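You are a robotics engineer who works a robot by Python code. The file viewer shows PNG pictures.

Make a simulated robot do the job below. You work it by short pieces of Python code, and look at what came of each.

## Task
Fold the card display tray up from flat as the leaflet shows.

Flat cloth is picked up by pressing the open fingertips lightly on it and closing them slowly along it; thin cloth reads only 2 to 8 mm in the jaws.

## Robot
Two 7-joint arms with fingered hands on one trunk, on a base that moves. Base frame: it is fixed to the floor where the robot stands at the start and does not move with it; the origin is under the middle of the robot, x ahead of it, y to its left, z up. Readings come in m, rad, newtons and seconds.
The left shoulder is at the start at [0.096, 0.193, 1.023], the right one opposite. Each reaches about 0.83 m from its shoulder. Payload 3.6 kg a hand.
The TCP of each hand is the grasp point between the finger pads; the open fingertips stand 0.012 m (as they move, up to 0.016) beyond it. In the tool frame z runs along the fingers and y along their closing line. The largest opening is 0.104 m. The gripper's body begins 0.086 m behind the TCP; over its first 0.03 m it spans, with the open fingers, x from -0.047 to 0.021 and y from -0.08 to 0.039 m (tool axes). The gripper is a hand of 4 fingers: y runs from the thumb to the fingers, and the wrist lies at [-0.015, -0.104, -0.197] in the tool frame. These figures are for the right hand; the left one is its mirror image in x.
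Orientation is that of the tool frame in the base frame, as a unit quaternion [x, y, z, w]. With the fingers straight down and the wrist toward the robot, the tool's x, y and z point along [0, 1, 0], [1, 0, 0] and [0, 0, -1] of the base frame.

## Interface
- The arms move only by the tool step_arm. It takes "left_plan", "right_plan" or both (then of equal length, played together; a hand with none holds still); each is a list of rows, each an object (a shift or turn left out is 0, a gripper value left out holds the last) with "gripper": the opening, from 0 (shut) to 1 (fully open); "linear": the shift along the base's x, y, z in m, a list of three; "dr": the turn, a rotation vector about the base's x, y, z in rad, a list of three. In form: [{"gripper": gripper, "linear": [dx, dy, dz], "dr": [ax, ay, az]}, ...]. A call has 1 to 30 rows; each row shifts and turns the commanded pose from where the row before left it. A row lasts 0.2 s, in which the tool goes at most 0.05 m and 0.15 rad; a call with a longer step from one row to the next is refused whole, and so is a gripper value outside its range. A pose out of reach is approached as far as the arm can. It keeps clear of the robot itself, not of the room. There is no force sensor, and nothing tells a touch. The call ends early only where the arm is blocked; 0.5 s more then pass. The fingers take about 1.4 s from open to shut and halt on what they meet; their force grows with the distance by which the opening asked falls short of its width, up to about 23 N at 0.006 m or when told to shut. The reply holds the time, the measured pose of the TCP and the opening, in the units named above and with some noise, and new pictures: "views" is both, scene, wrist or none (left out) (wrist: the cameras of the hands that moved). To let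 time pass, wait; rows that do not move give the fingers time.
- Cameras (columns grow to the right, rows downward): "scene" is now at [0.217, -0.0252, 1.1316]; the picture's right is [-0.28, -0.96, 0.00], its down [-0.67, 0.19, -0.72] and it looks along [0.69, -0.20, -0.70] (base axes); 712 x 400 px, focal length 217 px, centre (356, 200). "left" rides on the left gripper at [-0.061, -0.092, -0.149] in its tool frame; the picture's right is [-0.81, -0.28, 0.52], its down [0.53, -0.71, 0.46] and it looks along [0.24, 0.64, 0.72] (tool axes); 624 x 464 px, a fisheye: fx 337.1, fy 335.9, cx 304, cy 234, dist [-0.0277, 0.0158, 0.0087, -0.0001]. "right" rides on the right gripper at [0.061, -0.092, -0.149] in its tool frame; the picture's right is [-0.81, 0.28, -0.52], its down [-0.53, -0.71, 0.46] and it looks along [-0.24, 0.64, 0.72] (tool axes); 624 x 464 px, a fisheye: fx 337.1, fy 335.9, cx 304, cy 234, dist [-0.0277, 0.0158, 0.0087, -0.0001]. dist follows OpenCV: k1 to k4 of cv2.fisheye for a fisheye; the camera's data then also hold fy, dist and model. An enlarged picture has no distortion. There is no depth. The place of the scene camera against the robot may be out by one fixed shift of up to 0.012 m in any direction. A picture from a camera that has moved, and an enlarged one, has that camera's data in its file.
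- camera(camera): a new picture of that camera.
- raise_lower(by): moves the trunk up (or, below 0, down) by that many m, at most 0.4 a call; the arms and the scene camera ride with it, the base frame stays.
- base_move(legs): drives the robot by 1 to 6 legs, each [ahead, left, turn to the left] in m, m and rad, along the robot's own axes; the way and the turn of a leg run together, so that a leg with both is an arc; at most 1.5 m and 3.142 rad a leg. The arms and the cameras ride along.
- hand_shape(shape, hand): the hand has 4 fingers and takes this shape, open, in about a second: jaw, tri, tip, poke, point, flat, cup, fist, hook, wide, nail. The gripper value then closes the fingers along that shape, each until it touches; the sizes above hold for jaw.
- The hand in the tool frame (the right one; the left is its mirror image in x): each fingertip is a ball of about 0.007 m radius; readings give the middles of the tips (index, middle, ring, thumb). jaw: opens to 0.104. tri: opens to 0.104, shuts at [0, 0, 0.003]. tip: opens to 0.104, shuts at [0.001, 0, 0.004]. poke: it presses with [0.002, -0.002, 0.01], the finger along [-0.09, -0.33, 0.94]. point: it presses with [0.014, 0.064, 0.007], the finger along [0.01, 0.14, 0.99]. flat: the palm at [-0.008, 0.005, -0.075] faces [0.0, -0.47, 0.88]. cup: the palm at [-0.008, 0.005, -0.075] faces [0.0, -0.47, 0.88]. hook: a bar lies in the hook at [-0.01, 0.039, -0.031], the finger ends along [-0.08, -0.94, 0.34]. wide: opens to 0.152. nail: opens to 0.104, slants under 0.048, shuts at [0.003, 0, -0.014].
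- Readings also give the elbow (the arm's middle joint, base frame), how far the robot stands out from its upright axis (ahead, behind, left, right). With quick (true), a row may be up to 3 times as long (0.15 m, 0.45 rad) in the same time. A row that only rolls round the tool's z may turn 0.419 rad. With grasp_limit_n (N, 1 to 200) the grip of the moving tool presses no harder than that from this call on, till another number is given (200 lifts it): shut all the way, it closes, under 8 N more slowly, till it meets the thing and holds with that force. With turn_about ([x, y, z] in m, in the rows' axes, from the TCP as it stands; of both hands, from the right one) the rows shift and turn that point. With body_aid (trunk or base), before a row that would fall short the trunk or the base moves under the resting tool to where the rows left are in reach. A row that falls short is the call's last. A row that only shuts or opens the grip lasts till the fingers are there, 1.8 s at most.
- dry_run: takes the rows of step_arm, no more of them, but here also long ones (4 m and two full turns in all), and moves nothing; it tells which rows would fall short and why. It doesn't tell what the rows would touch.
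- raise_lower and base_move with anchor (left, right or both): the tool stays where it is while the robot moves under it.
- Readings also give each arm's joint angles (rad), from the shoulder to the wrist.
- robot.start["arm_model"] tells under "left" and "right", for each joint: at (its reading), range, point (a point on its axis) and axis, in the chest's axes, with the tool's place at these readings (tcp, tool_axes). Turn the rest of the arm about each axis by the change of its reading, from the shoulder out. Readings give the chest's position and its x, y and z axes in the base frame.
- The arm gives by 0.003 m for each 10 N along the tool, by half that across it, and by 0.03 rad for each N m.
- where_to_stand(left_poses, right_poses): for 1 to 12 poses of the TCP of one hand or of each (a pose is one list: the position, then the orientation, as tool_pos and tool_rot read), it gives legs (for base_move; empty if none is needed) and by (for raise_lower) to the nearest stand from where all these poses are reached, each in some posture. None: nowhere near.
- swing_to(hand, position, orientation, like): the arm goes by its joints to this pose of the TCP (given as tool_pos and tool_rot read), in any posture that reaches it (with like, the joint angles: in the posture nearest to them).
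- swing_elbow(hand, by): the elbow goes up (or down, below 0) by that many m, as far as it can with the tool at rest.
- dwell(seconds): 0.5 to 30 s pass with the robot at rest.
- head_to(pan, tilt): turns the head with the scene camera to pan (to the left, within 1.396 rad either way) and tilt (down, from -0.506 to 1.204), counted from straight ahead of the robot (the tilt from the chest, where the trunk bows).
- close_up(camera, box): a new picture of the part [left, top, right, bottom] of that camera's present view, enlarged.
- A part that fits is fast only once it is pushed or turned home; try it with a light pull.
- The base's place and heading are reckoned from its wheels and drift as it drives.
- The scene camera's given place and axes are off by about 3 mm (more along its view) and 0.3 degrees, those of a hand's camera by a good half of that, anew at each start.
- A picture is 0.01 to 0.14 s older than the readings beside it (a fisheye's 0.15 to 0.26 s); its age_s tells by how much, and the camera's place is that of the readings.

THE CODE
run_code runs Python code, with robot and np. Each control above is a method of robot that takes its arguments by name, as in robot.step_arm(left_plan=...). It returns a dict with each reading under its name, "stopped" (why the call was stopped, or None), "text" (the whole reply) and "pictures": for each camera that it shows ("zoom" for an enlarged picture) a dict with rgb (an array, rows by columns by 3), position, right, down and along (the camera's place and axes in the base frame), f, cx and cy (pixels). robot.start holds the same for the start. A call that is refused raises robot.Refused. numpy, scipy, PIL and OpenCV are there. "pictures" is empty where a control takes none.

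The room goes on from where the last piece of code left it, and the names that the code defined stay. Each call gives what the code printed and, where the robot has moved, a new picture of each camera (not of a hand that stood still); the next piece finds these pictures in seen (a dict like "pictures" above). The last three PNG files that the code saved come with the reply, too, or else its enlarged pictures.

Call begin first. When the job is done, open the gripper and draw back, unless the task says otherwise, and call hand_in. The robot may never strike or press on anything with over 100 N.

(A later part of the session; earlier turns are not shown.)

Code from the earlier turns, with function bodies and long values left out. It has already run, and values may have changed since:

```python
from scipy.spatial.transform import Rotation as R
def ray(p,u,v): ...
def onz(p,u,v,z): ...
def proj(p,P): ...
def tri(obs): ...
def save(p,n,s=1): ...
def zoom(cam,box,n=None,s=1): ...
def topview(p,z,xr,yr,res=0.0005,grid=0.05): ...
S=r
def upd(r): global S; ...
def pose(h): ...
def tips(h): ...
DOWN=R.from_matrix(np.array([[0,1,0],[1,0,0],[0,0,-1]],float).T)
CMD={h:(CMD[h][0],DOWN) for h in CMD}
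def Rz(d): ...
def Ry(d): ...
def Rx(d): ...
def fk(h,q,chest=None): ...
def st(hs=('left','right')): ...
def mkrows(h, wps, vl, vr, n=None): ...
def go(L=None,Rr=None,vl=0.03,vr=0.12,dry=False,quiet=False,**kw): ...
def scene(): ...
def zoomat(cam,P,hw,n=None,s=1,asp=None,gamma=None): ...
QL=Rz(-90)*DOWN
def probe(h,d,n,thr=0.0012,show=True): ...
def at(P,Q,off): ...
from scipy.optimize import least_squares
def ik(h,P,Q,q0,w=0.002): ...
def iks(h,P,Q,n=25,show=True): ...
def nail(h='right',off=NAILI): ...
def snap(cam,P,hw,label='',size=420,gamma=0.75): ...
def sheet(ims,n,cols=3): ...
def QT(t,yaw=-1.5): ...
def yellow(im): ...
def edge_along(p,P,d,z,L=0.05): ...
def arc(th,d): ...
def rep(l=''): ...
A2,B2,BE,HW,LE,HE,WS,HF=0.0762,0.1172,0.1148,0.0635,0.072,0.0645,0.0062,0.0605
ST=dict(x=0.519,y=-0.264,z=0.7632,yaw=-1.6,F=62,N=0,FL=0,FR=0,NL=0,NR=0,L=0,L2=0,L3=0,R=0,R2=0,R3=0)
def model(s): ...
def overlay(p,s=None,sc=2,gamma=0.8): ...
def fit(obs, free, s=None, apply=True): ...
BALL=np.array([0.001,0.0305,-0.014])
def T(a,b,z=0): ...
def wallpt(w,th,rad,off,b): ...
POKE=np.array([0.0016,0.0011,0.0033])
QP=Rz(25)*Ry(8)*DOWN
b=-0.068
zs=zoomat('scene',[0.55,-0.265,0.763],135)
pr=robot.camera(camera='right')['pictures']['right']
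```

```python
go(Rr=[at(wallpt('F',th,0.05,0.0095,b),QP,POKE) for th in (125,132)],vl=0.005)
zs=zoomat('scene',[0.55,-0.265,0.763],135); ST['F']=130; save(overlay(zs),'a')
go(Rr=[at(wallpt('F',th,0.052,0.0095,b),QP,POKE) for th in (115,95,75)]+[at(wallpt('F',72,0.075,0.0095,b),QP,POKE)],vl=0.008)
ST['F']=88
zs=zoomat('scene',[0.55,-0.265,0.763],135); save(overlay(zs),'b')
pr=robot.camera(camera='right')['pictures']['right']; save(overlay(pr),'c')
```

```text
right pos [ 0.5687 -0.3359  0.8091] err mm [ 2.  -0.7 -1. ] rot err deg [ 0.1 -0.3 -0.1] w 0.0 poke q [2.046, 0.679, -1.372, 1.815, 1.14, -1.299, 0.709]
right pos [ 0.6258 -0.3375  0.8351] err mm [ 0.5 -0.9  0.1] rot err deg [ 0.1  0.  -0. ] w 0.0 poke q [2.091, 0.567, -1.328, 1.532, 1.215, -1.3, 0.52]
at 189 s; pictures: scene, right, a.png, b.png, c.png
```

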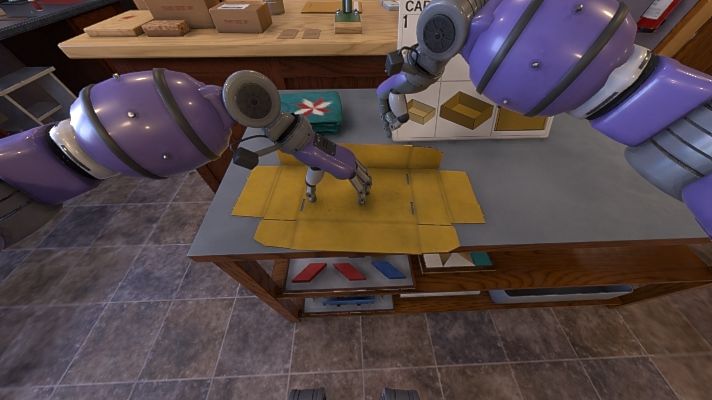

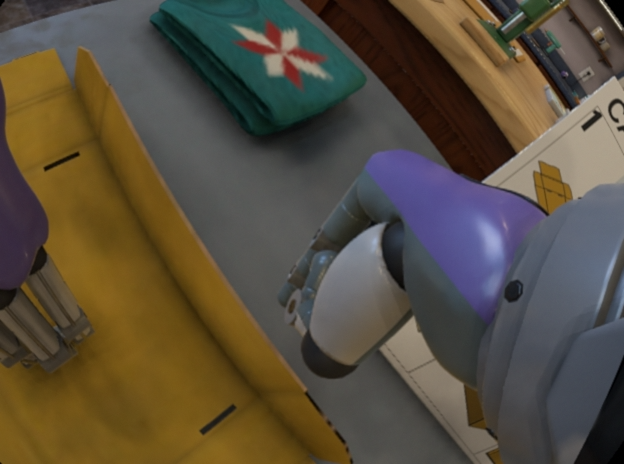

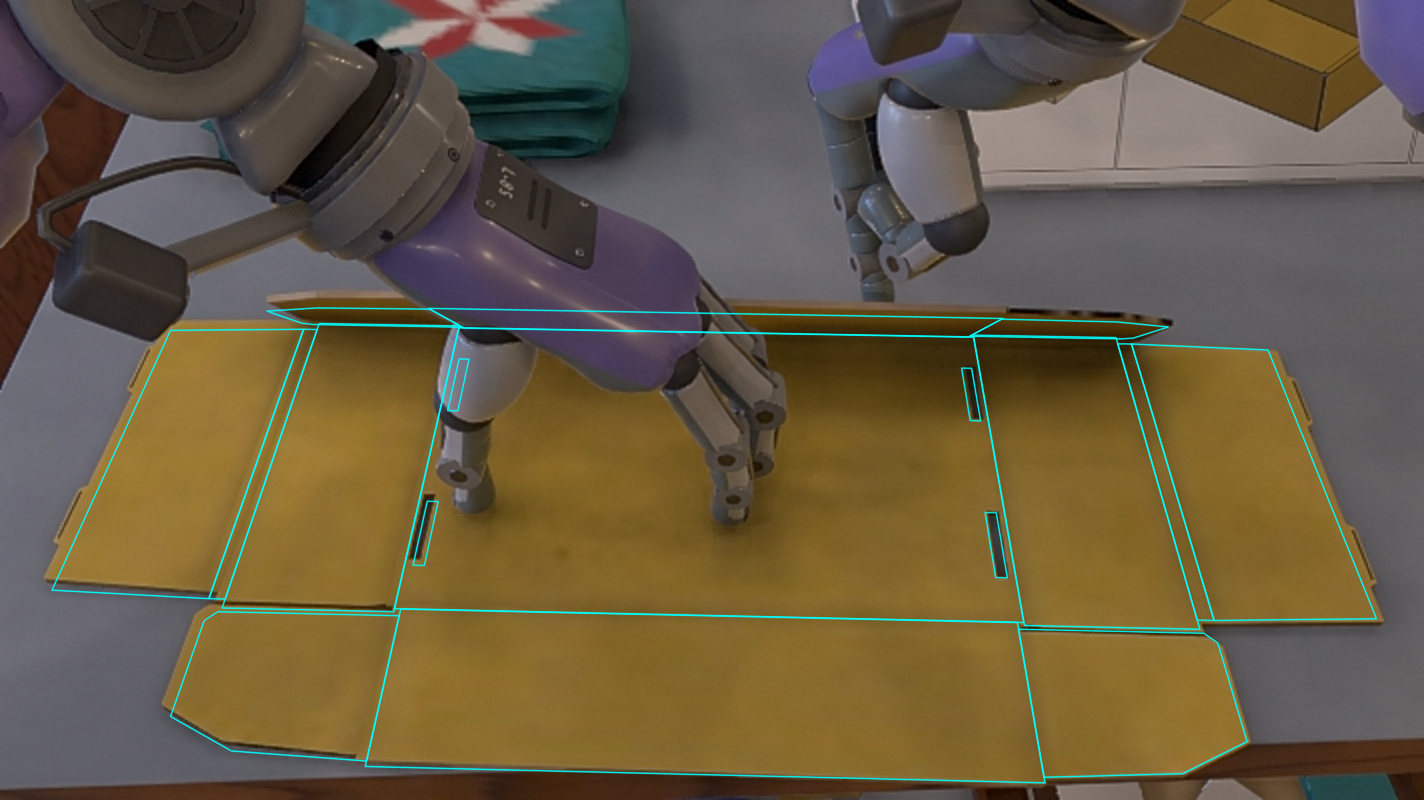

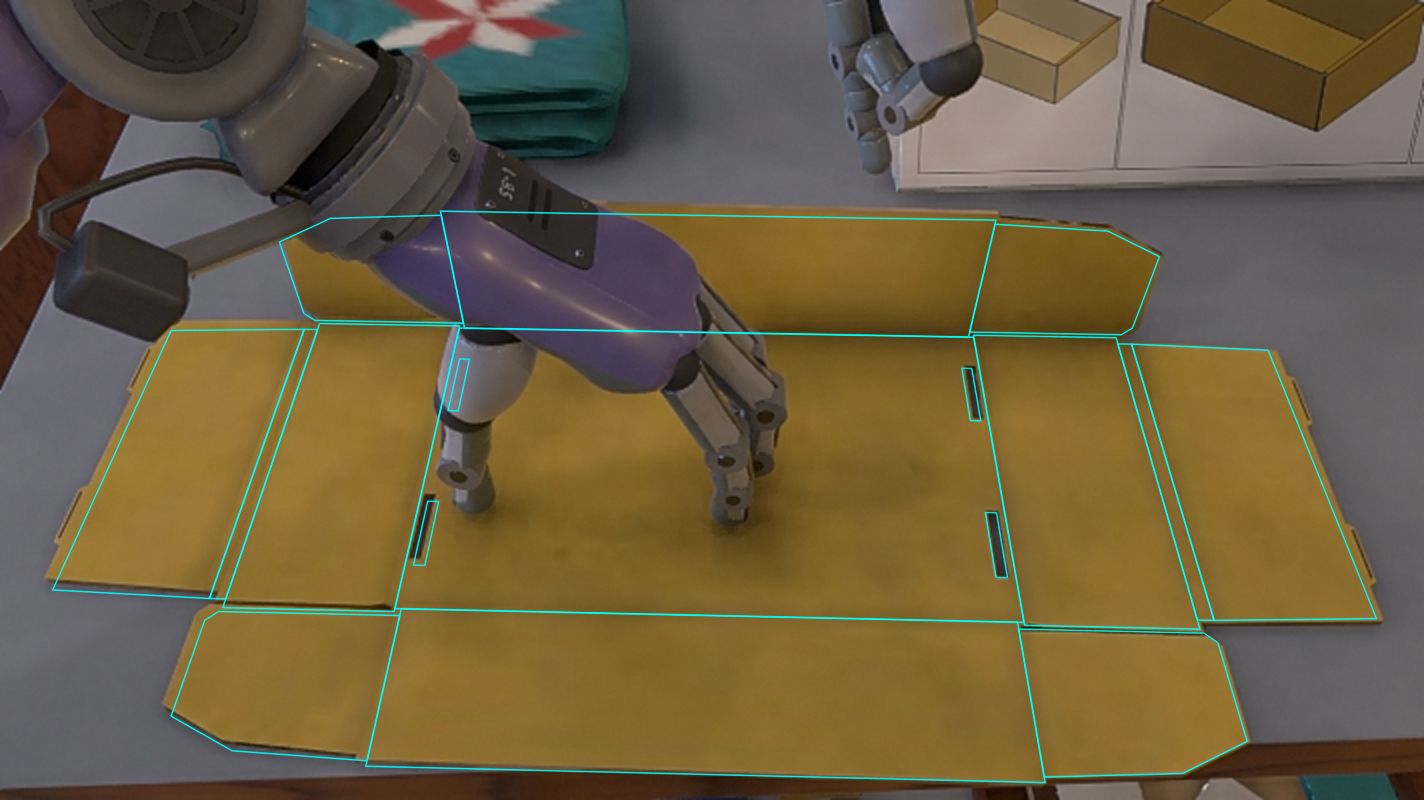

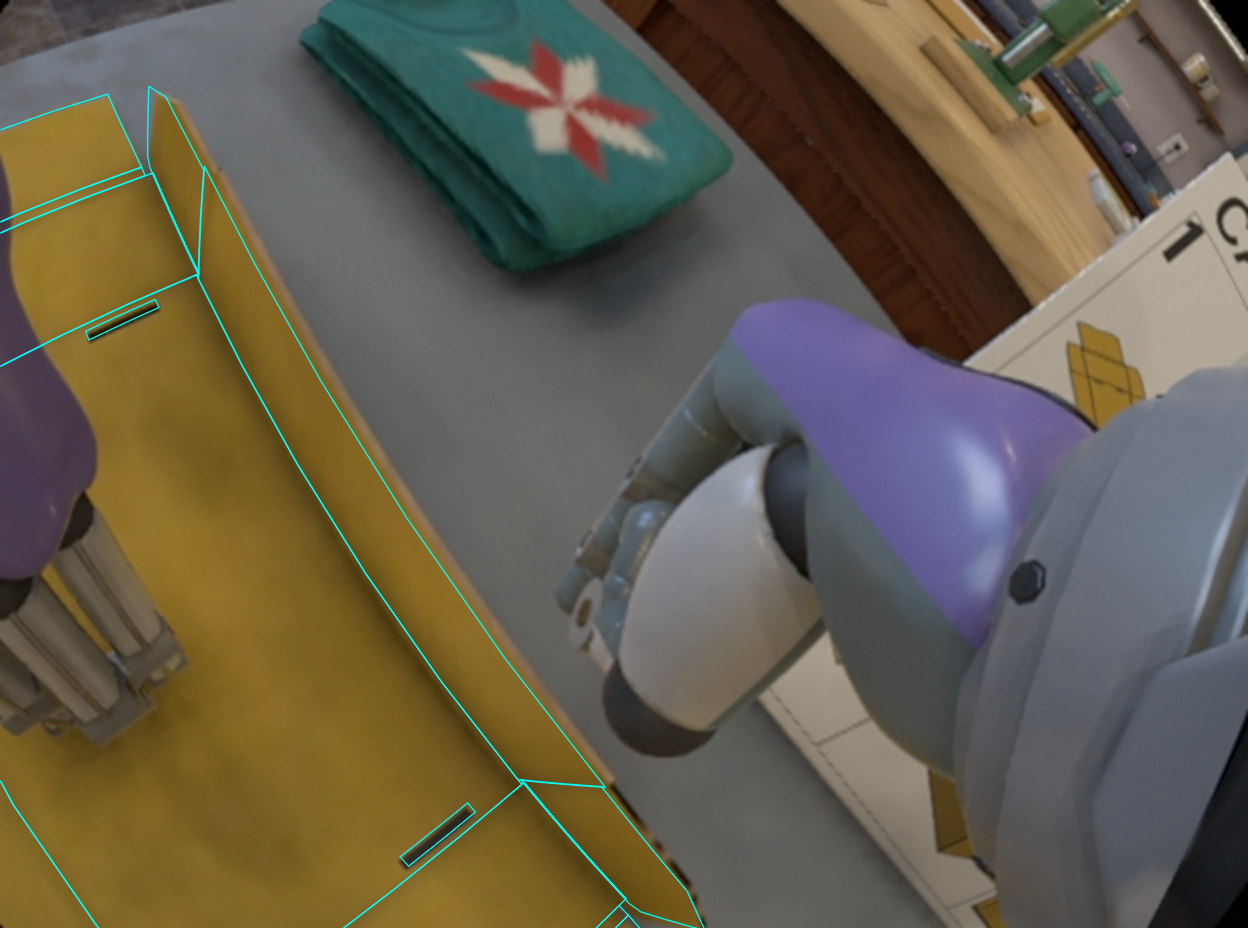

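```python
go(Rr=[at(wallpt('F',72,0.052,0.0095,b),QP,POKE)]+[at(wallpt('F',th,0.05,0.0095,b),QP,POKE) for th in (90,105,118,128,136.5)],vl=0.006)
go(Rr=[at(wallpt('F',th,0.052,0.0095,b),QP,POKE) for th in (120,100,78)]+[at(wallpt('F',76,0.078,0.0095,b),QP,POKE)],vl=0.008)
ST['F']=90
pr=robot.camera(camera='right')['pictures']['right']; save(overlay(pr),'c')
```

```text
right pos [ 0.5675 -0.3371  0.8095] err mm [ 4.1 -2.   1.6] rot err deg [ 0.3 -0.4 -0.1] w 0.0 poke q [2.028, 0.684, -1.353, 1.827, 1.129, -1.307, 0.709]
right pos [ 0.6219 -0.3375  0.8396] err mm [ 0.7 -1.  -0.4] rot err deg [ 0.1 -0.2 -0. ] w 0.0 poke q [2.101, 0.572, -1.328, 1.548, 1.22, -1.307, 0.532]
at 195 s; pictures: scene, right, c.png
```

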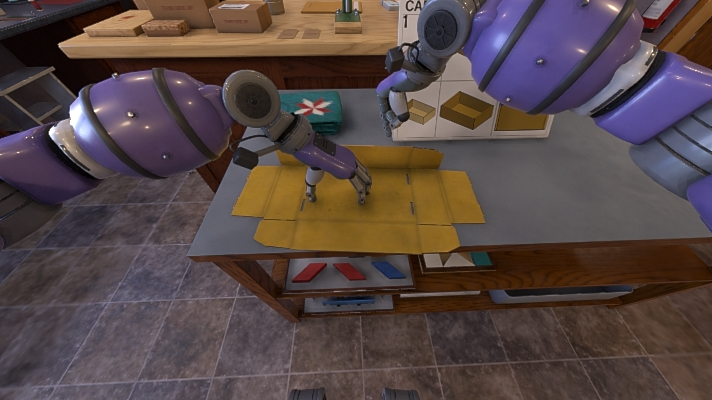

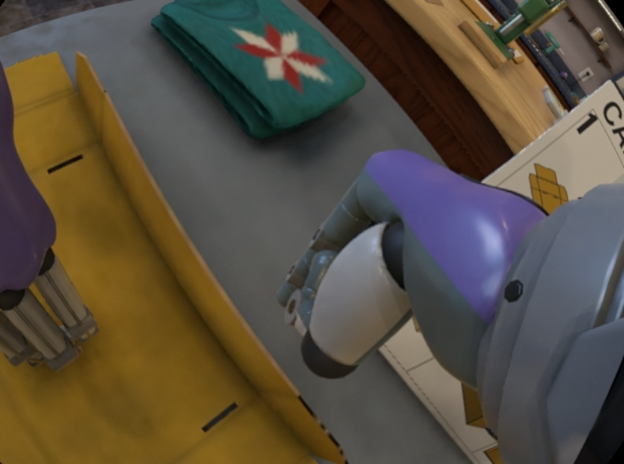

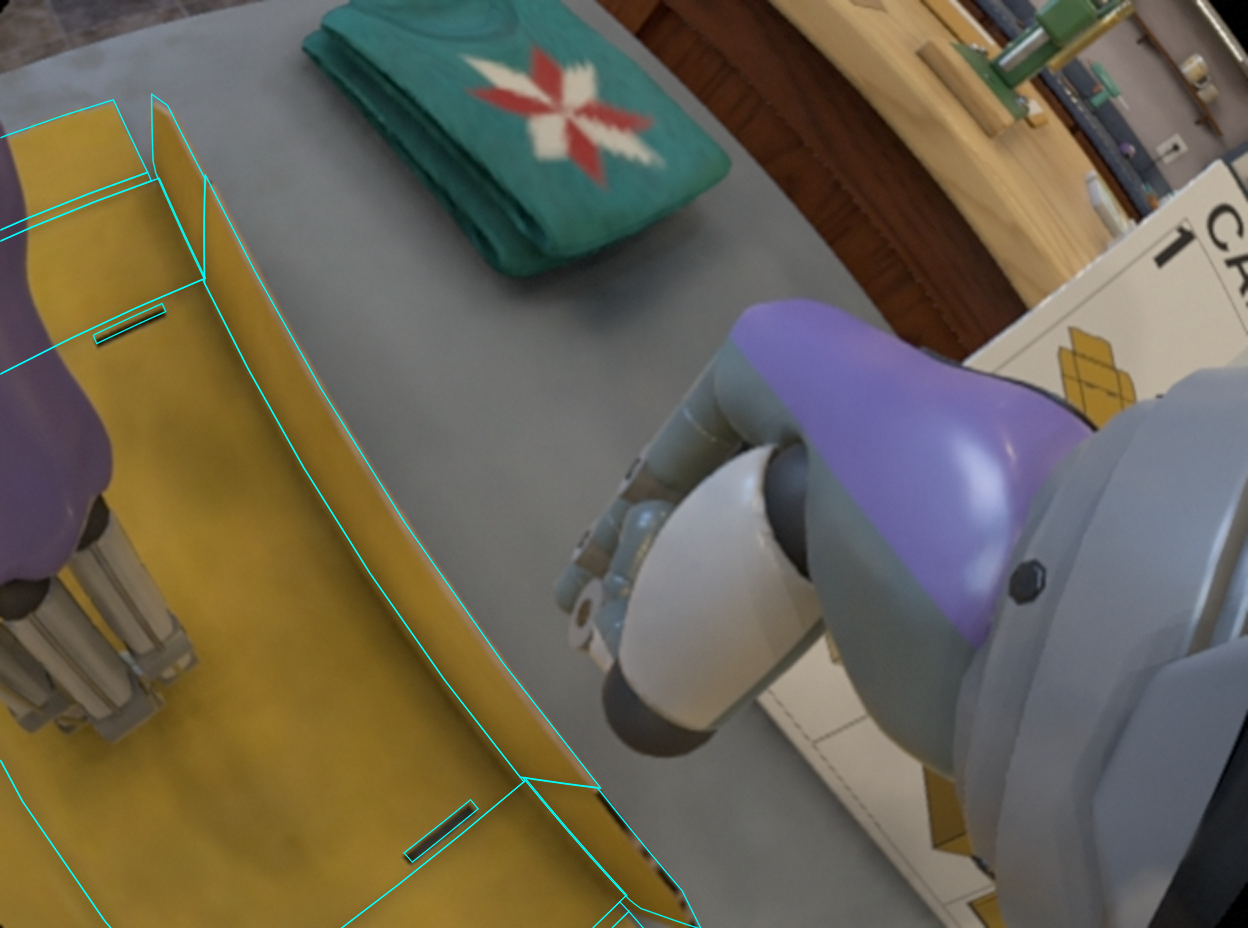

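```python
go(Rr=([0.55,-0.45,0.90],Rz(25)*DOWN),quiet=True)
go(L=[(CMD['left'][0]+[0,0,0.003],None),(CMD['left'][0]+[-0.018,0,0.003],None)],vl=0.003)
go(L=(CMD['left'][0]+[0.002,0,0.012],None),vl=0.004)
zs=zoomat('scene',[0.52,-0.265,0.763],135); save(overlay(zs),'a')
```

```text
left pos [ 0.4763 -0.2237  0.7758] err mm [ 4.3 -3.7  6.3] rot err deg [-1.4 -0.6  0.7] w 0.0821 jaw q [1.904, 0.749, -1.346, 1.894, 1.651, -1.082, -0.515]
left pos [ 0.4748 -0.2226  0.7824] err mm [ 0.8 -2.6  0.9] rot err deg [ 0.1 -0.   0.1] w 0.0836 jaw q [1.925, 0.738, -1.342, 1.887, 1.665, -1.122, -0.504]
at 200 s; pictures: scene, right, left, a.png
```

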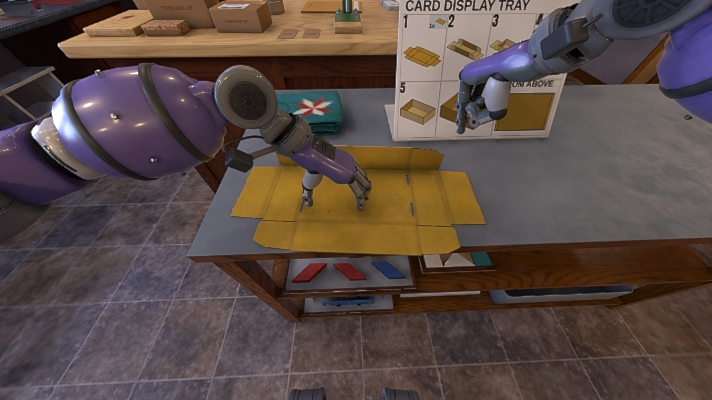

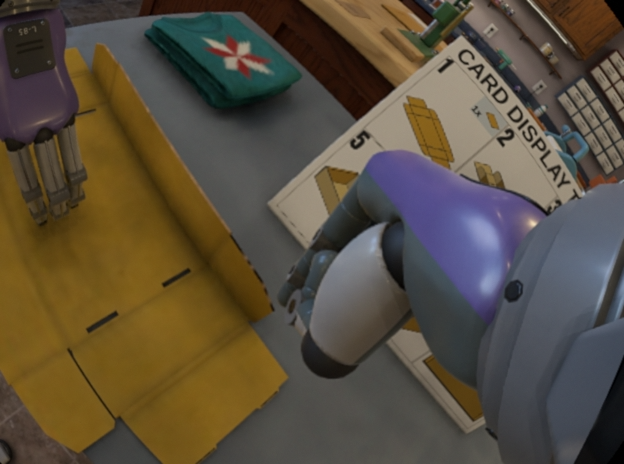

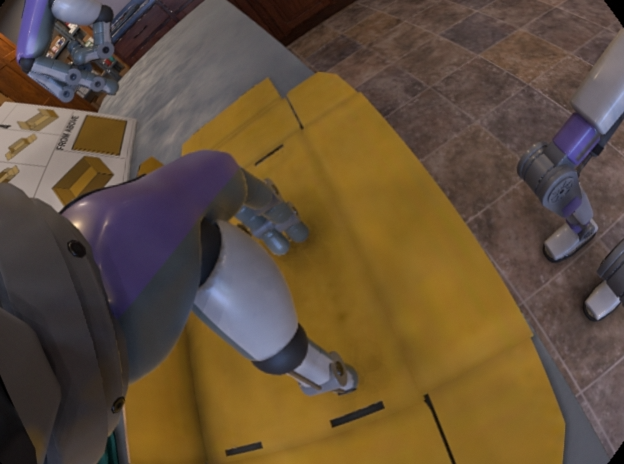

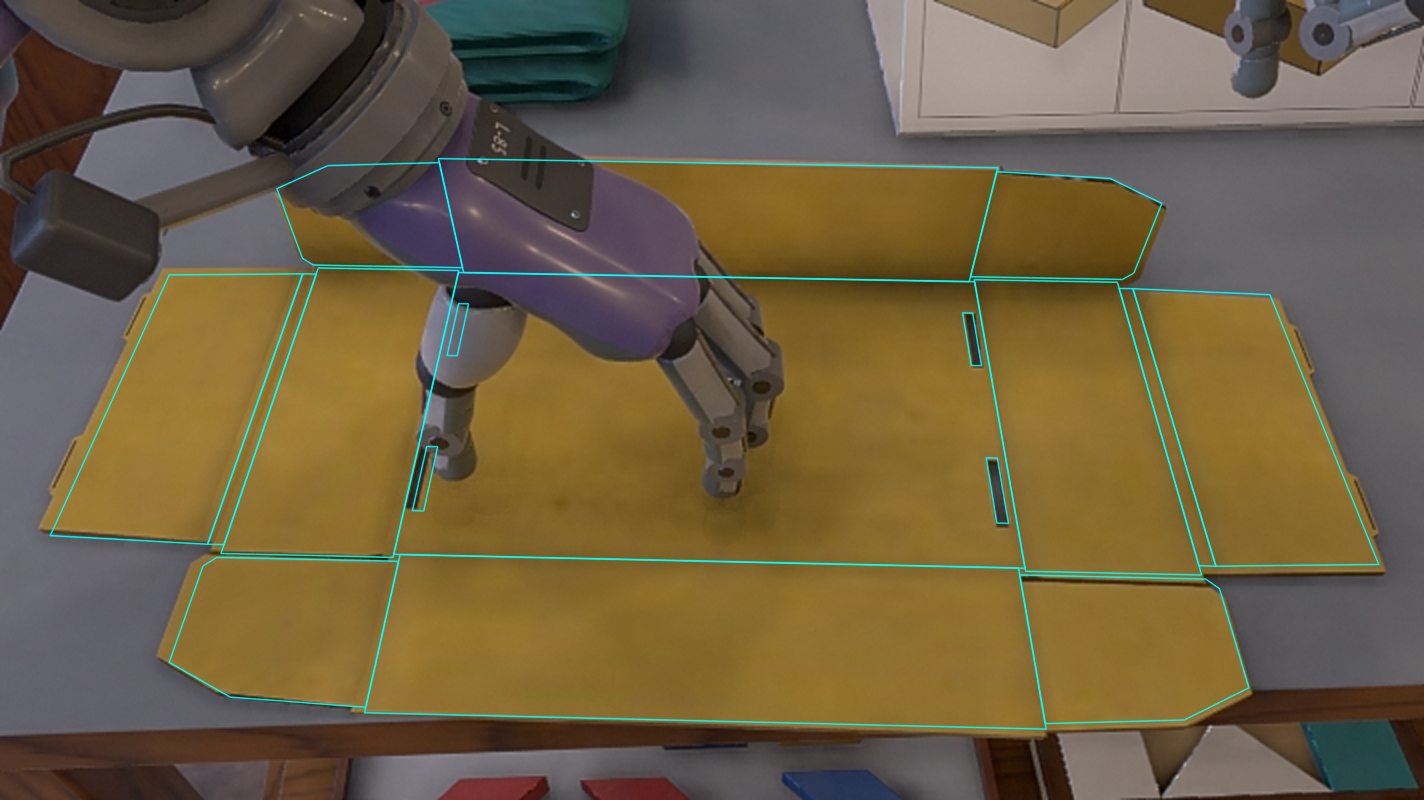

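```python
go(L=[(CMD['left'][0]+[0,0,0.08],QL),([0.47,-0.08,0.90],QL)],quiet=True)
b=-0.005
go(Rr=[at(wallpt('F',90,0.10,0.02,b),QP,POKE),at(wallpt('F',90,0.048,0.018,b),QP,POKE)],vl=0.02,quiet=True)
go(Rr=at(wallpt('F',90,0.048,0.0095-0.021,b),QP,POKE),vl=0.003)
go(Rr=[at(wallpt('F',90,0.048,0.01,b),QP,POKE),at(wallpt('F',90,0.11,0.01,b),QP,POKE),([0.52,-0.45,0.92],Rz(25)*DOWN)],vl=0.02)
zs=zoomat('scene',[0.52,-0.265,0.763],135); save(overlay(zs),'a')
```

```text
right pos [ 0.5856 -0.2723  0.814 ] err mm [ 2.4  0.3 -0.6] rot err deg [ 0.   0.1 -0. ] w 0.0 poke q [2.082, 0.48, -1.393, 1.665, 1.124, -1.323, 0.754]
right pos [ 0.5208 -0.4495  0.92  ] err mm [ 0.8  0.5 -0. ] rot err deg [-0.   0.   0.1] w 0.0 poke q [2.145, 1.112, -1.161, 2.089, 1.386, -1.332, 0.548]
at 211 s; pictures: scene, right, left, a.png
```

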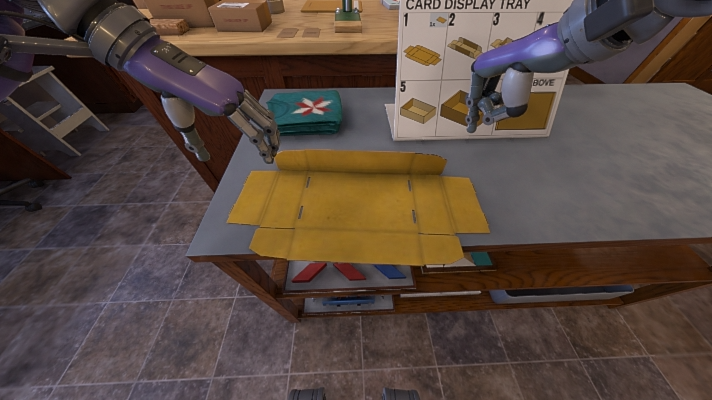

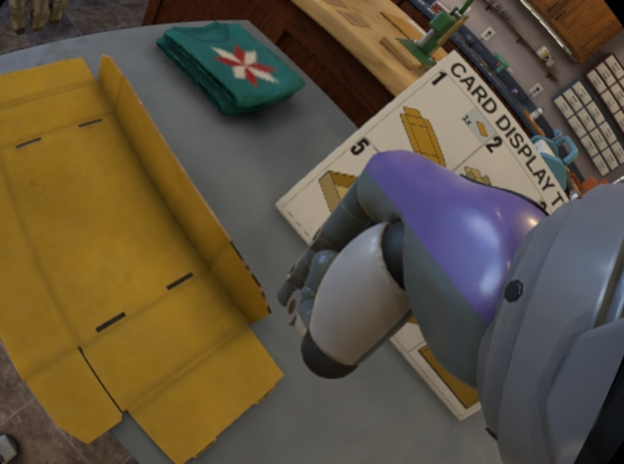

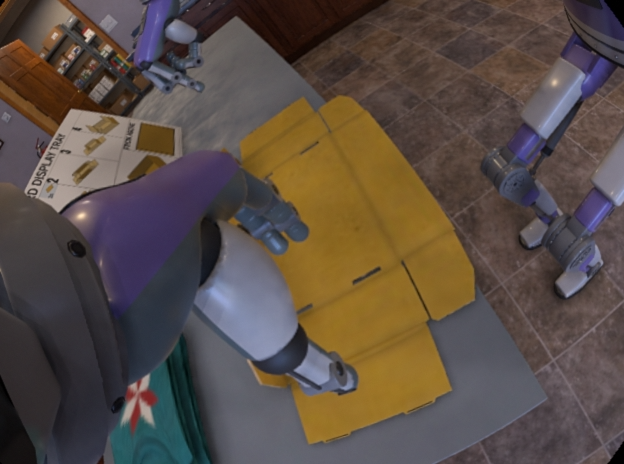

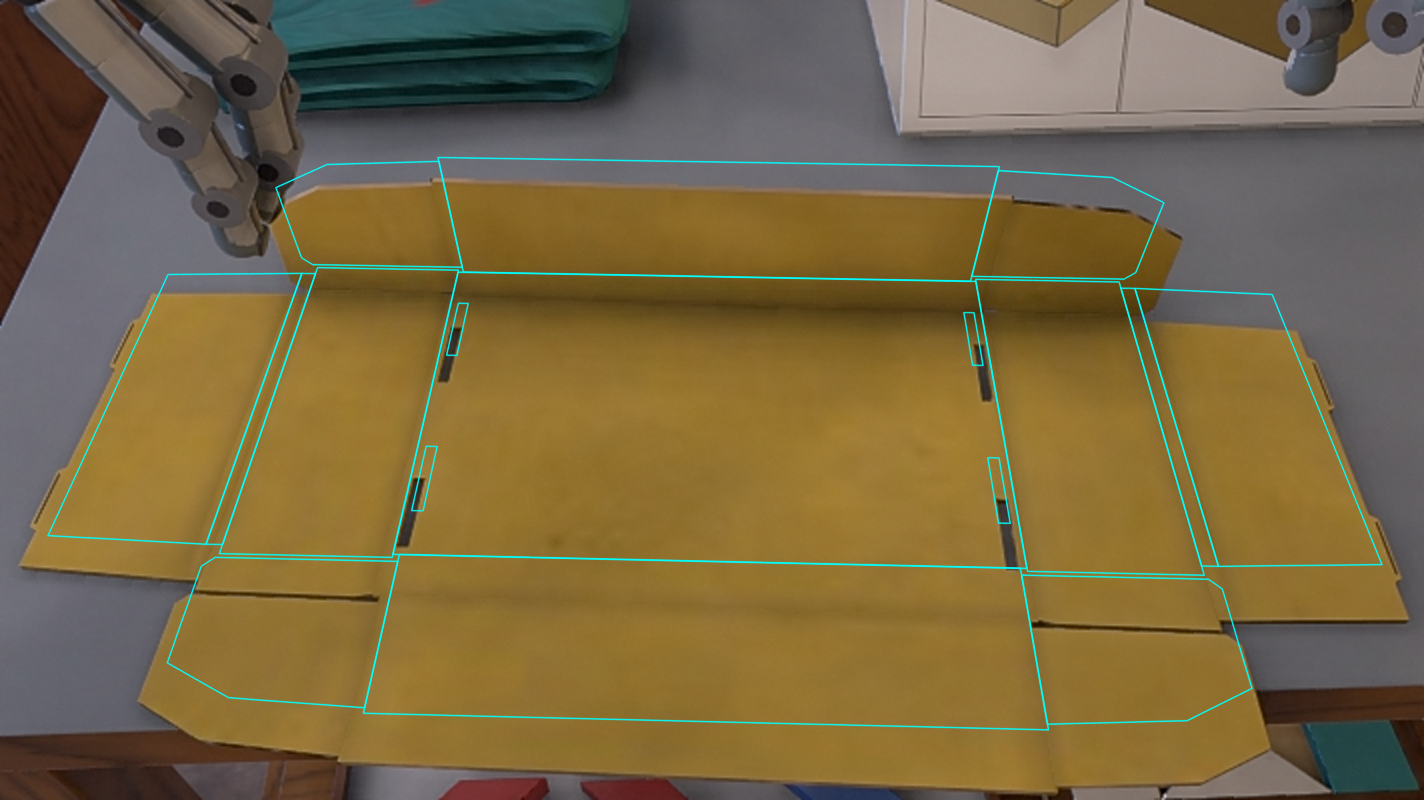

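```python
def sync():
    for h in CMD: CMD[h]=pose(h)
go(L=([0.50,-0.08,0.92],QL),quiet=True)
old={h:CMD[h] for h in CMD}; xy0=np.array(S['robot x, y, heading'])
r=upd(robot.base_move(legs=[[-0.12,0,0]])); xy1=np.array(S['robot x, y, heading']); print(xy0,xy1)
for h in CMD: CMD[h]=(old[h][0]+np.r_[(xy1-xy0)[:2],0],Rz(np.degrees(xy1[2]-xy0[2]))*old[h][1])
st()
upd(robot.head_to(pan=0,tilt=0.78))
go(L=([0.47,-0.05,0.90],Rz(-60)*DOWN),Rr=([0.47,-0.48,0.90],Rz(60)*DOWN))
from scipy import ndimage as ndi
def slots(p,s=None,win=0.03):
    s=s or ST; pts,_=model(s); out={}
    for k in ('sFL','sFR','sNL','sNR'):
        c=pts[k]; res=0.00025
        im=topview(p,s['z'],(c[0]-win-0.016,c[0]+win+0.016),(c[1]-win,c[1]+win),res=res,grid=0)
        Y=yellow(im); Rr_=im[...,0].astype(float); 
        if Y.sum()<100: continue
        dark=(Rr_<0.62*np.median(Rr_[Y]))&~(im.sum(2)==0)
        lab,n=ndi.label(dark); best=None
        for i in range(1,n+1):
            rr,cc=np.where(lab==i); area=len(rr)*res*res
            if not 0.7e-4<area<2.2e-4: continue
            xy=np.stack([c[0]+win+0.016-rr*res,c[1]+win-cc*res],1); ev=np.sqrt(np.linalg.eigvalsh(np.cov(xy.T))*12)
            if 0.028<ev[1]<0.036 and ev[0]<0.007:
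                m=xy.mean(0)
                if best is None or np.linalg.norm(m-c[:2])<np.linalg.norm(best-c[:2]): best=m
        if best is not None: out[k]=best
    return out
def slotfit(ds,apply=True):
    A=[];B=[]
    for d in ds:
        for k,v in d.items(): A.append([0.0405*(1 if k[1]=='F' else -1),0.1117*(1 if k[2]=='L' else -1)]); B.append(v)
    A=np.array(A);B=np.array(B); a=A-A.mean(0); b_=B-B.mean(0)
    th=np.arctan2((a[:,0]*b_[:,1]-a[:,1]*b_[:,0]).sum(),(a*b_).sum()); Rm=np.array([[np.cos(th),-np.sin(th)],[np.sin(th),np.cos(th)]])
    t=B.mean(0)-Rm@A.mean(0); print('pose',t,round(np.degrees(th),2),'n',len(A),'res',np.round((A@Rm.T+t-B)*1000,1).tolist())
    if apply: ST.update(x=t[0],y=t[1],yaw=np.degrees(th))
ST.update(x=0.498,yaw=-2.3)
zs=zoomat('scene',T(0,0),110); zl=zoomat('left',T(0,0),150); zr=zoomat('right',T(0,0),150)
D=[slots(z) for z in (zs,zl,zr)]
for d in D: print(d); slotfit([d],False) if len(d)>1 else None
slotfit(D[1:]); save(overlay(zs),'a')
```

```text
[-0.0009 -0.2623 -0.001 ] [-0.1177 -0.2645  0.003 ]
left pos [ 0.3836 -0.0814  0.9219] err mm [0.4 0.8 1.9] rot err deg [ 0.1  0.  -0. ] w 0.0836 jaw q [2.124, 0.976, -1.134, 1.702, 2.04, -1.489, -0.787]
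right pos [ 0.4035 -0.4505  0.9195] err mm [ 0.3  1.7 -0.5] rot err deg [-0.   0.  -0.2] w 0.0 poke q [2.147, 1.108, -1.162, 2.086, 1.388, -1.335, 0.548]
left pos [ 0.4707 -0.0493  0.901 ] err mm [0.7 0.7 1. ] rot err deg [-0.1  0.3  0.1] w 0.0836 jaw q [2.108, 0.944, -1.168, 1.52, 1.794, -1.314, -0.487]
right pos [ 0.4713 -0.4773  0.8978] err mm [ 1.3  2.7 -2.2] rot err deg [0.  0.1 0.1] w 0.0 poke q [2.056, 0.946, -1.098, 1.529, 1.765, -1.339, -0.489]
{'sFL': array([ 0.5491, -0.152 ]), 'sFR': array([ 0.5392, -0.3779]), 'sNL': array([ 0.4666, -0.1487]), 'sNR': array([ 0.457 , -0.3746])}
pose [ 0.503  -0.2633] -2.46 n 4 res [[-0.9, -1.4], [-0.6, 1.2], [0.7, -1.3], [0.8, 1.5]]
{'sFL': array([ 0.5466, -0.1538]), 'sFR': array([ 0.5413, -0.3757]), 'sNL': array([ 0.4662, -0.1519]), 'sNR': array([ 0.4605, -0.3742])}
pose [ 0.5037 -0.2639] -1.4 n 4 res [[0.3, 0.6], [0.1, -0.8], [-0.3, 0.7], [-0.1, -0.4]]
{'sFL': array([ 0.5394, -0.1581]), 'sFR': array([ 0.5328, -0.3803]), 'sNL': array([ 0.4584, -0.1557]), 'sNR': array([ 0.4519, -0.3778])}
pose [ 0.4956 -0.268 ] -1.71 n 4 res [[0.0, 0.6], [0.0, -0.6], [0.0, 0.5], [-0.1, -0.6]]
pose [ 0.4996 -0.266 ] -1.55 n 8 res [[-3.4, -1.6], [-4.2, -3.0], [-4.0, -1.3], [-4.4, -2.3], [3.7, 2.7], [4.3, 1.6], [3.7, 2.5], [4.2, 1.3]]
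at 216 s; pictures: scene, right, left, a.png
```

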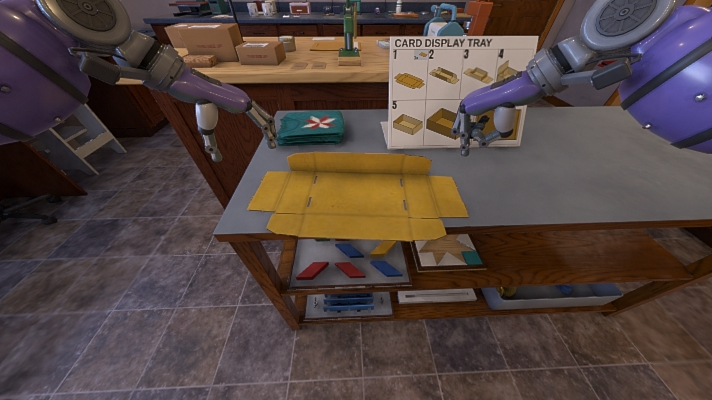

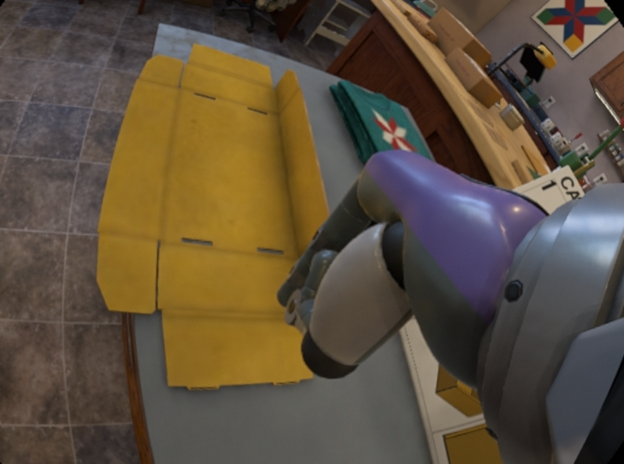

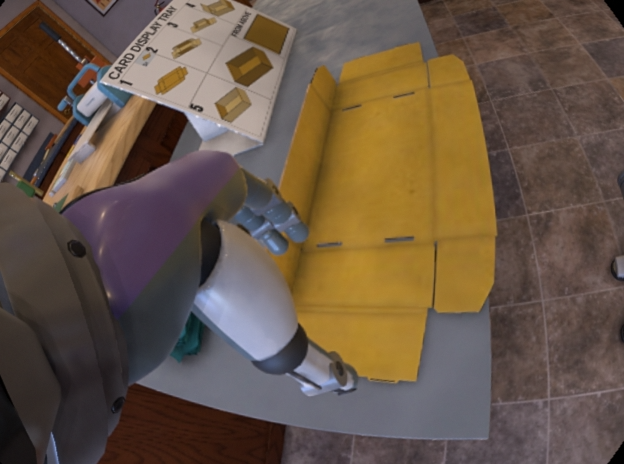

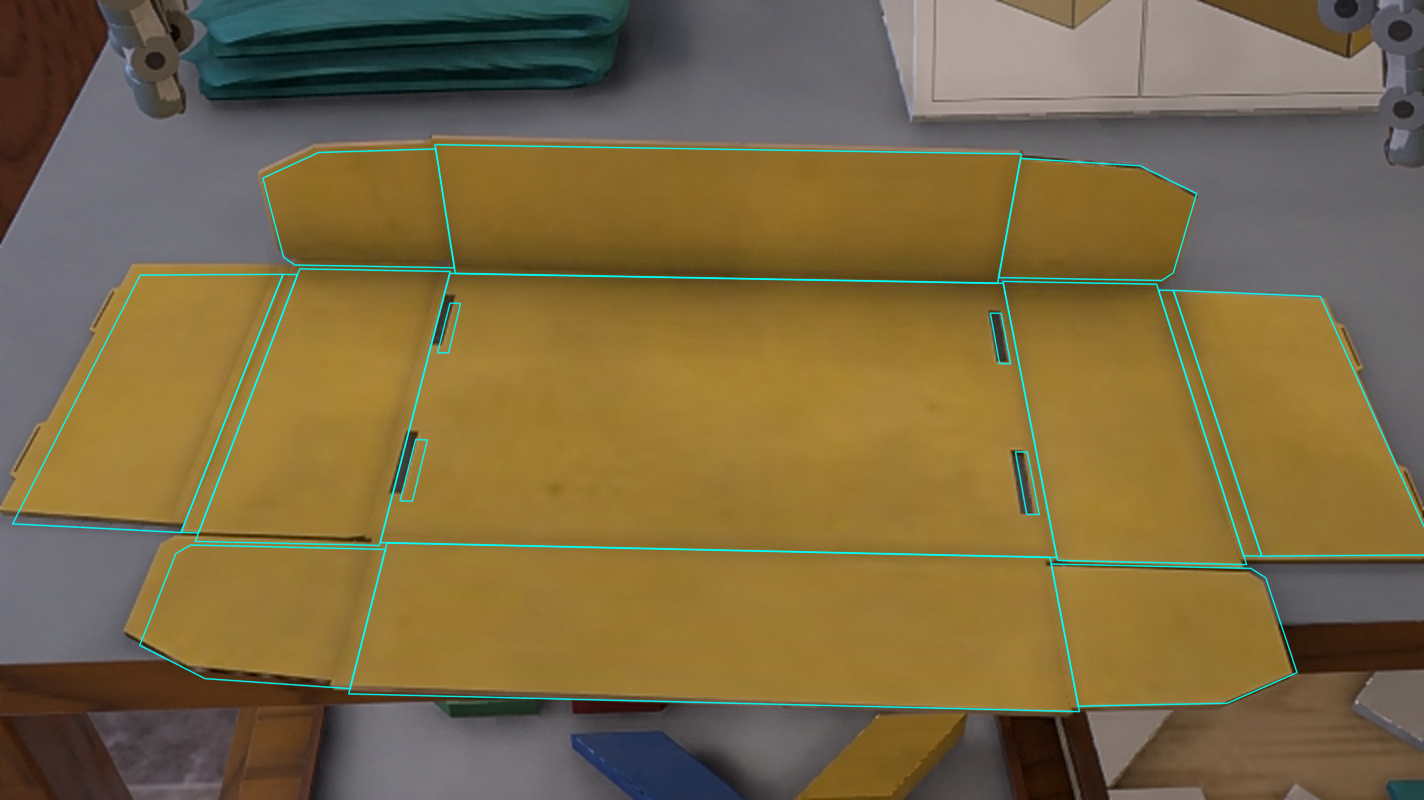

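```python
OBS=[]
def grab(cam,hw):
    z=zoomat(cam,T(0,0),hw); d=slots(z)
    OBS.append((cam,{k:v for k,v in z.items() if k!='rgb'},{k:proj(z,np.r_[v,ST['z']])[0] for k,v in d.items()}))
    if len(d)>1: print(cam,end=' '); slotfit([d],False)
for (x,dy,z,yaw,t) in ((0.47,0.21,0.90,60,0),(0.50,0.14,0.87,80,0),(0.52,0.16,0.88,30,0),(0.55,0.15,0.90,5,10),(0.50,0.15,0.93,50,20)):
    go(L=([x,-0.265+dy,z],Rz(-yaw)*Ry(t)*DOWN),Rr=([x,-0.265-dy,z],Rz(yaw)*Ry(t)*DOWN),quiet=True); upd(robot.dwell(seconds=0.8))
    grab('left',200); grab('right',200)
grab('scene',110)
```

```text
left pose [ 0.5003 -0.2664] -1.87 n 4 res [[0.0, 0.4], [-0.2, -0.4], [0.0, 0.3], [0.2, -0.3]]
right pose [ 0.4973 -0.2671] -2.09 n 4 res [[-0.0, 0.7], [-0.1, -0.6], [0.1, 0.6], [-0.0, -0.7]]
left pose [ 0.4999 -0.2669] -1.93 n 4 res [[0.2, 0.7], [-0.3, -0.9], [-0.2, 0.7], [0.3, -0.6]]
right pose [ 0.497  -0.2672] -1.97 n 4 res [[-0.1, 0.7], [-0.0, -0.6], [0.1, 0.6], [-0.1, -0.6]]
left pose [ 0.5016 -0.267 ] -2.02 n 4 res [[0.2, 0.8], [0.0, -0.9], [-0.1, 0.7], [-0.1, -0.7]]
right pose [ 0.4966 -0.2681] -2.02 n 4 res [[0.5, 1.6], [0.3, -1.5], [-0.4, 1.4], [-0.5, -1.5]]
left pose [ 0.5023 -0.2667] -2.04 n 3 res [[0.0, 0.2], [0.1, -0.4], [-0.1, 0.2]]
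right pose [ 0.4988 -0.2639] -2.15 n 3 res [[0.1, 0.4], [-0.0, -0.3], [-0.0, -0.2]]
left pose [ 0.4991 -0.2669] -2.02 n 4 res [[0.1, 0.7], [0.1, -0.8], [-0.1, 0.6], [-0.1, -0.6]]
right pose [ 0.4974 -0.2672] -1.99 n 4 res [[0.1, 0.8], [0.0, -0.7], [-0.0, 0.6], [-0.1, -0.7]]
scene pose [ 0.5027 -0.2633] -2.49 n 4 res [[-0.8, -1.4], [-0.4, 1.2], [0.6, -1.2], [0.6, 1.4]]
at 228 s; pictures: scene, right, left, 385_zoom.png, 387_zoom.png, 389_zoom.png
```

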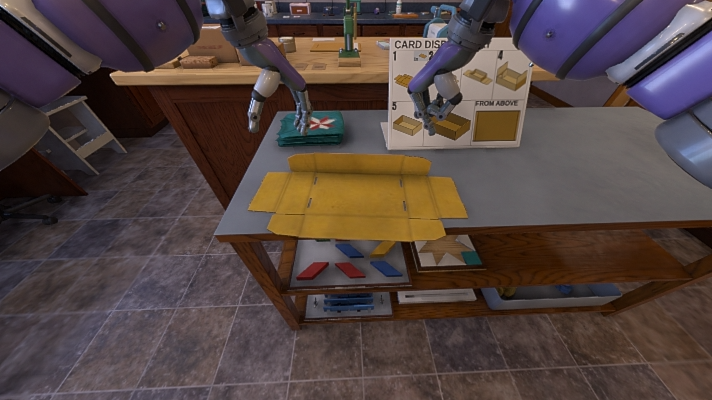

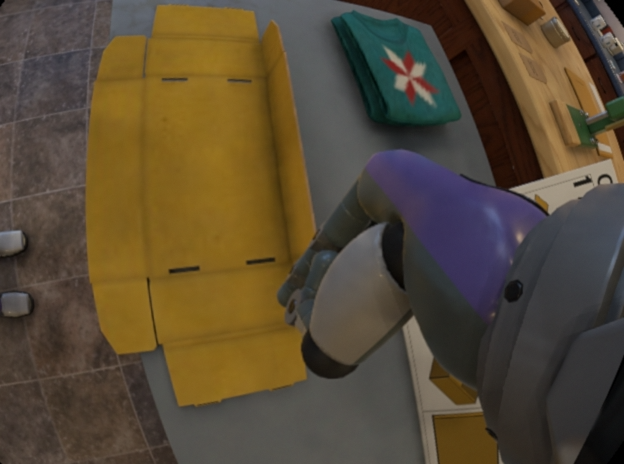

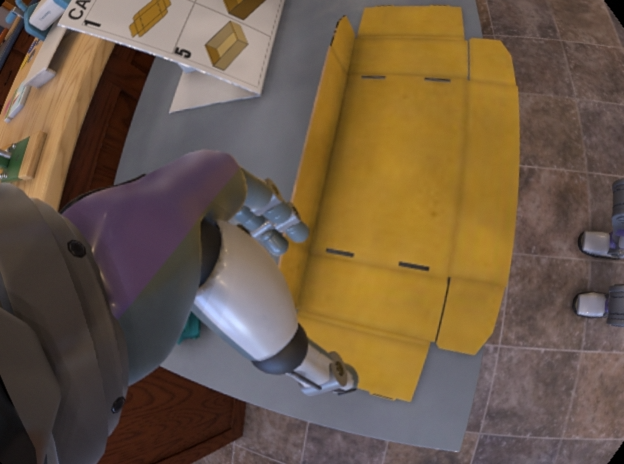

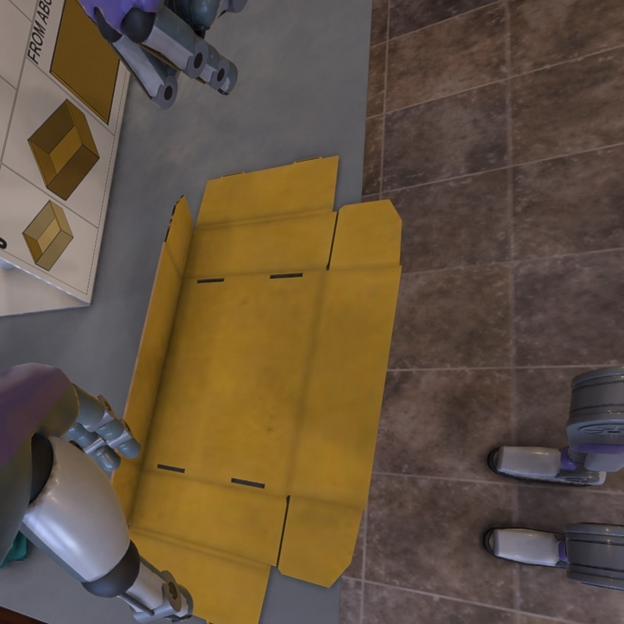

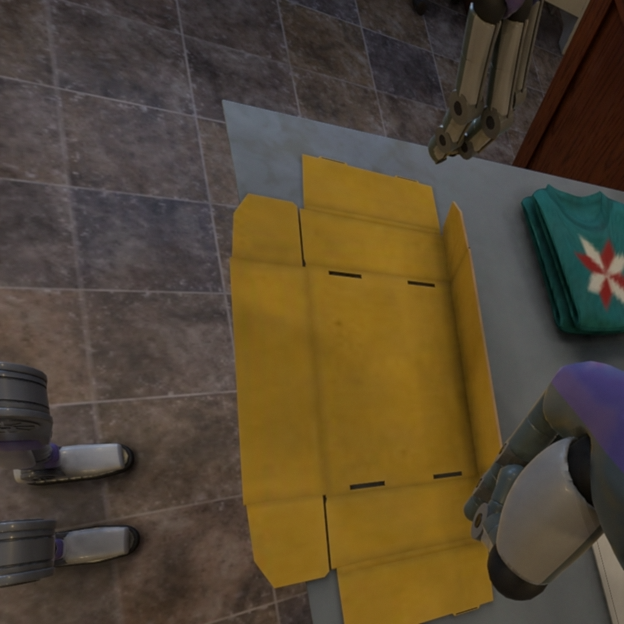

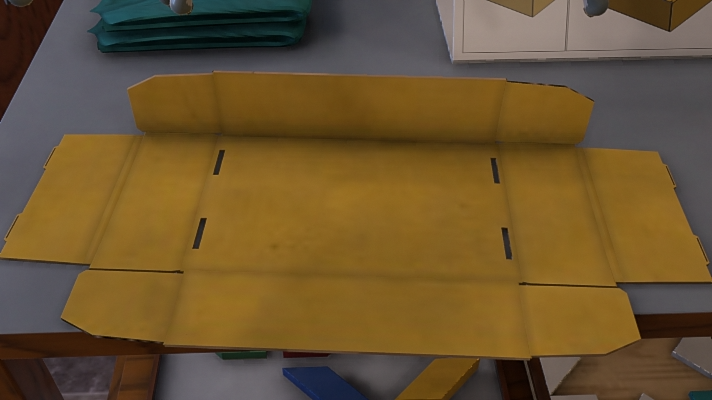

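```python
def corr(p,c):
    A=np.stack([p['right'],p['down'],p['along']],1); A2_=A@R.from_rotvec(c[3:]).as_matrix()
    q=dict(p); q['position']=np.array(p['position'])+A@c[:3]; q['right'],q['down'],q['along']=A2_.T; return q
cams=['left','right','scene']
def f(v):
    x,y,z,yaw,sa,sb=v[:6]; out=[]
    for cam,p,d in OBS:
        i=cams.index(cam); q=corr(p,v[6+6*i:12+6*i])
        for k,uv in d.items():
            P=Rz(yaw).apply([sa*(1 if k[1]=='F' else -1),sb*(1 if k[2]=='L' else -1),0])+[x,y,z]
            out+=list((proj(q,P)[0]-uv)/p['f']*np.linalg.norm(P-q['position'])/(0.0006 if cam!='scene' else 0.0002))
    out+=list(v[6:9]/0.002)+list(v[9:12]/0.003)+list(v[12:15]/0.002)+list(v[15:18]/0.003)+list(v[18:21]/0.007)+list(v[21:24]/0.005)+[(z-0.763)/0.001]
    return np.array(out)
v=least_squares(f,np.r_[0.499,-0.267,0.763,-2,0.0405,0.1117,np.zeros(18)],x_scale=0.001).x
print(v[:6],v[6:].reshape(3,6),np.sqrt(np.mean(f(v)**2)))
CC={c:v[6+6*i:12+6*i] for i,c in enumerate(cams)}
ST.update(x=v[0],y=v[1],z=v[2],yaw=v[3])
def pic(cam): return corr(robot.camera(camera=cam)['pictures'][cam],CC[cam])
def zoom(cam,box,n=None,s=1):
    p=corr(robot.close_up(camera=cam,box=[int(b) for b in box])['pictures']['zoom'],CC[cam])
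    if n: save(p,n,s)
    return p
QL=Rz(-92)*Rx(0)*DOWN; QLh=Rx(1.5)*QL
hp=T(0.012,0.04)
go(L=[([hp[0],hp[1]+0.02,0.88],QLh),([hp[0],hp[1],0.785],QLh)],Rr=[([0.45,-0.42,0.90],Rz(15)*DOWN)],quiet=True)
go(L=([hp[0],hp[1],0.7675],None),vl=0.004)
upd(robot.hand_shape(shape='nail',hand='right')); go(Rr=(None,None,0.45),quiet=True); upd(robot.dwell(seconds=0.5)); print(S['right_fingertips'])
THUMB=np.array([0.0006,-0.0308,-0.0146])
QN=Rz(5)*Ry(-22)*DOWN
b=-0.085
print(wallpt('N',0,0.0635,0,b))
go(Rr=[at(wallpt('N',0,0.082,-0.05,b),QN,THUMB),at(wallpt('N',0,0.082,0.014,b),QN,THUMB),at(wallpt('N',0,0.054,0.014,b),QN,THUMB),at(wallpt('N',60,0.052,0.0095,b),QN,THUMB)],dry=True)
save(overlay(zoomat('scene',T(0,0),115)),'a')
```

```text
[ 0.5002 -0.2659  0.7634 -2.1204  0.0407  0.1118] [[-0.001   0.0015 -0.0027  0.0012 -0.      0.0014]
 [ 0.0039 -0.0007 -0.0005 -0.0004 -0.0025  0.0031]
 [ 0.0025  0.0015  0.0036  0.0002  0.0002 -0.0045]] 1.1395739822974704
left pos [ 0.5147 -0.2293  0.7744] err mm [ 1.  -2.9  6.9] rot err deg [-0.7 -0.2 -0.1] w 0.0823 jaw q [1.974, 0.323, -1.216, 0.951, 1.772, -1.337, -1.08]
[[0.0005, 0.0296, -0.014], [-0.0093, -0.0037, -0.0465], [-0.0251, -0.007, -0.0548], [0.0016, -0.0313, -0.0139]]
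[ 0.3575 -0.3457  0.7634]
11 every row is in reach
right fingertips at the last pose, as now bent (base frame): [[0.444, -0.339, 0.826], [0.401, -0.353, 0.844], [0.397, -0.369, 0.85], [0.388, -0.344, 0.803]]
at 236 s; pictures: scene, right, left, a.png
```

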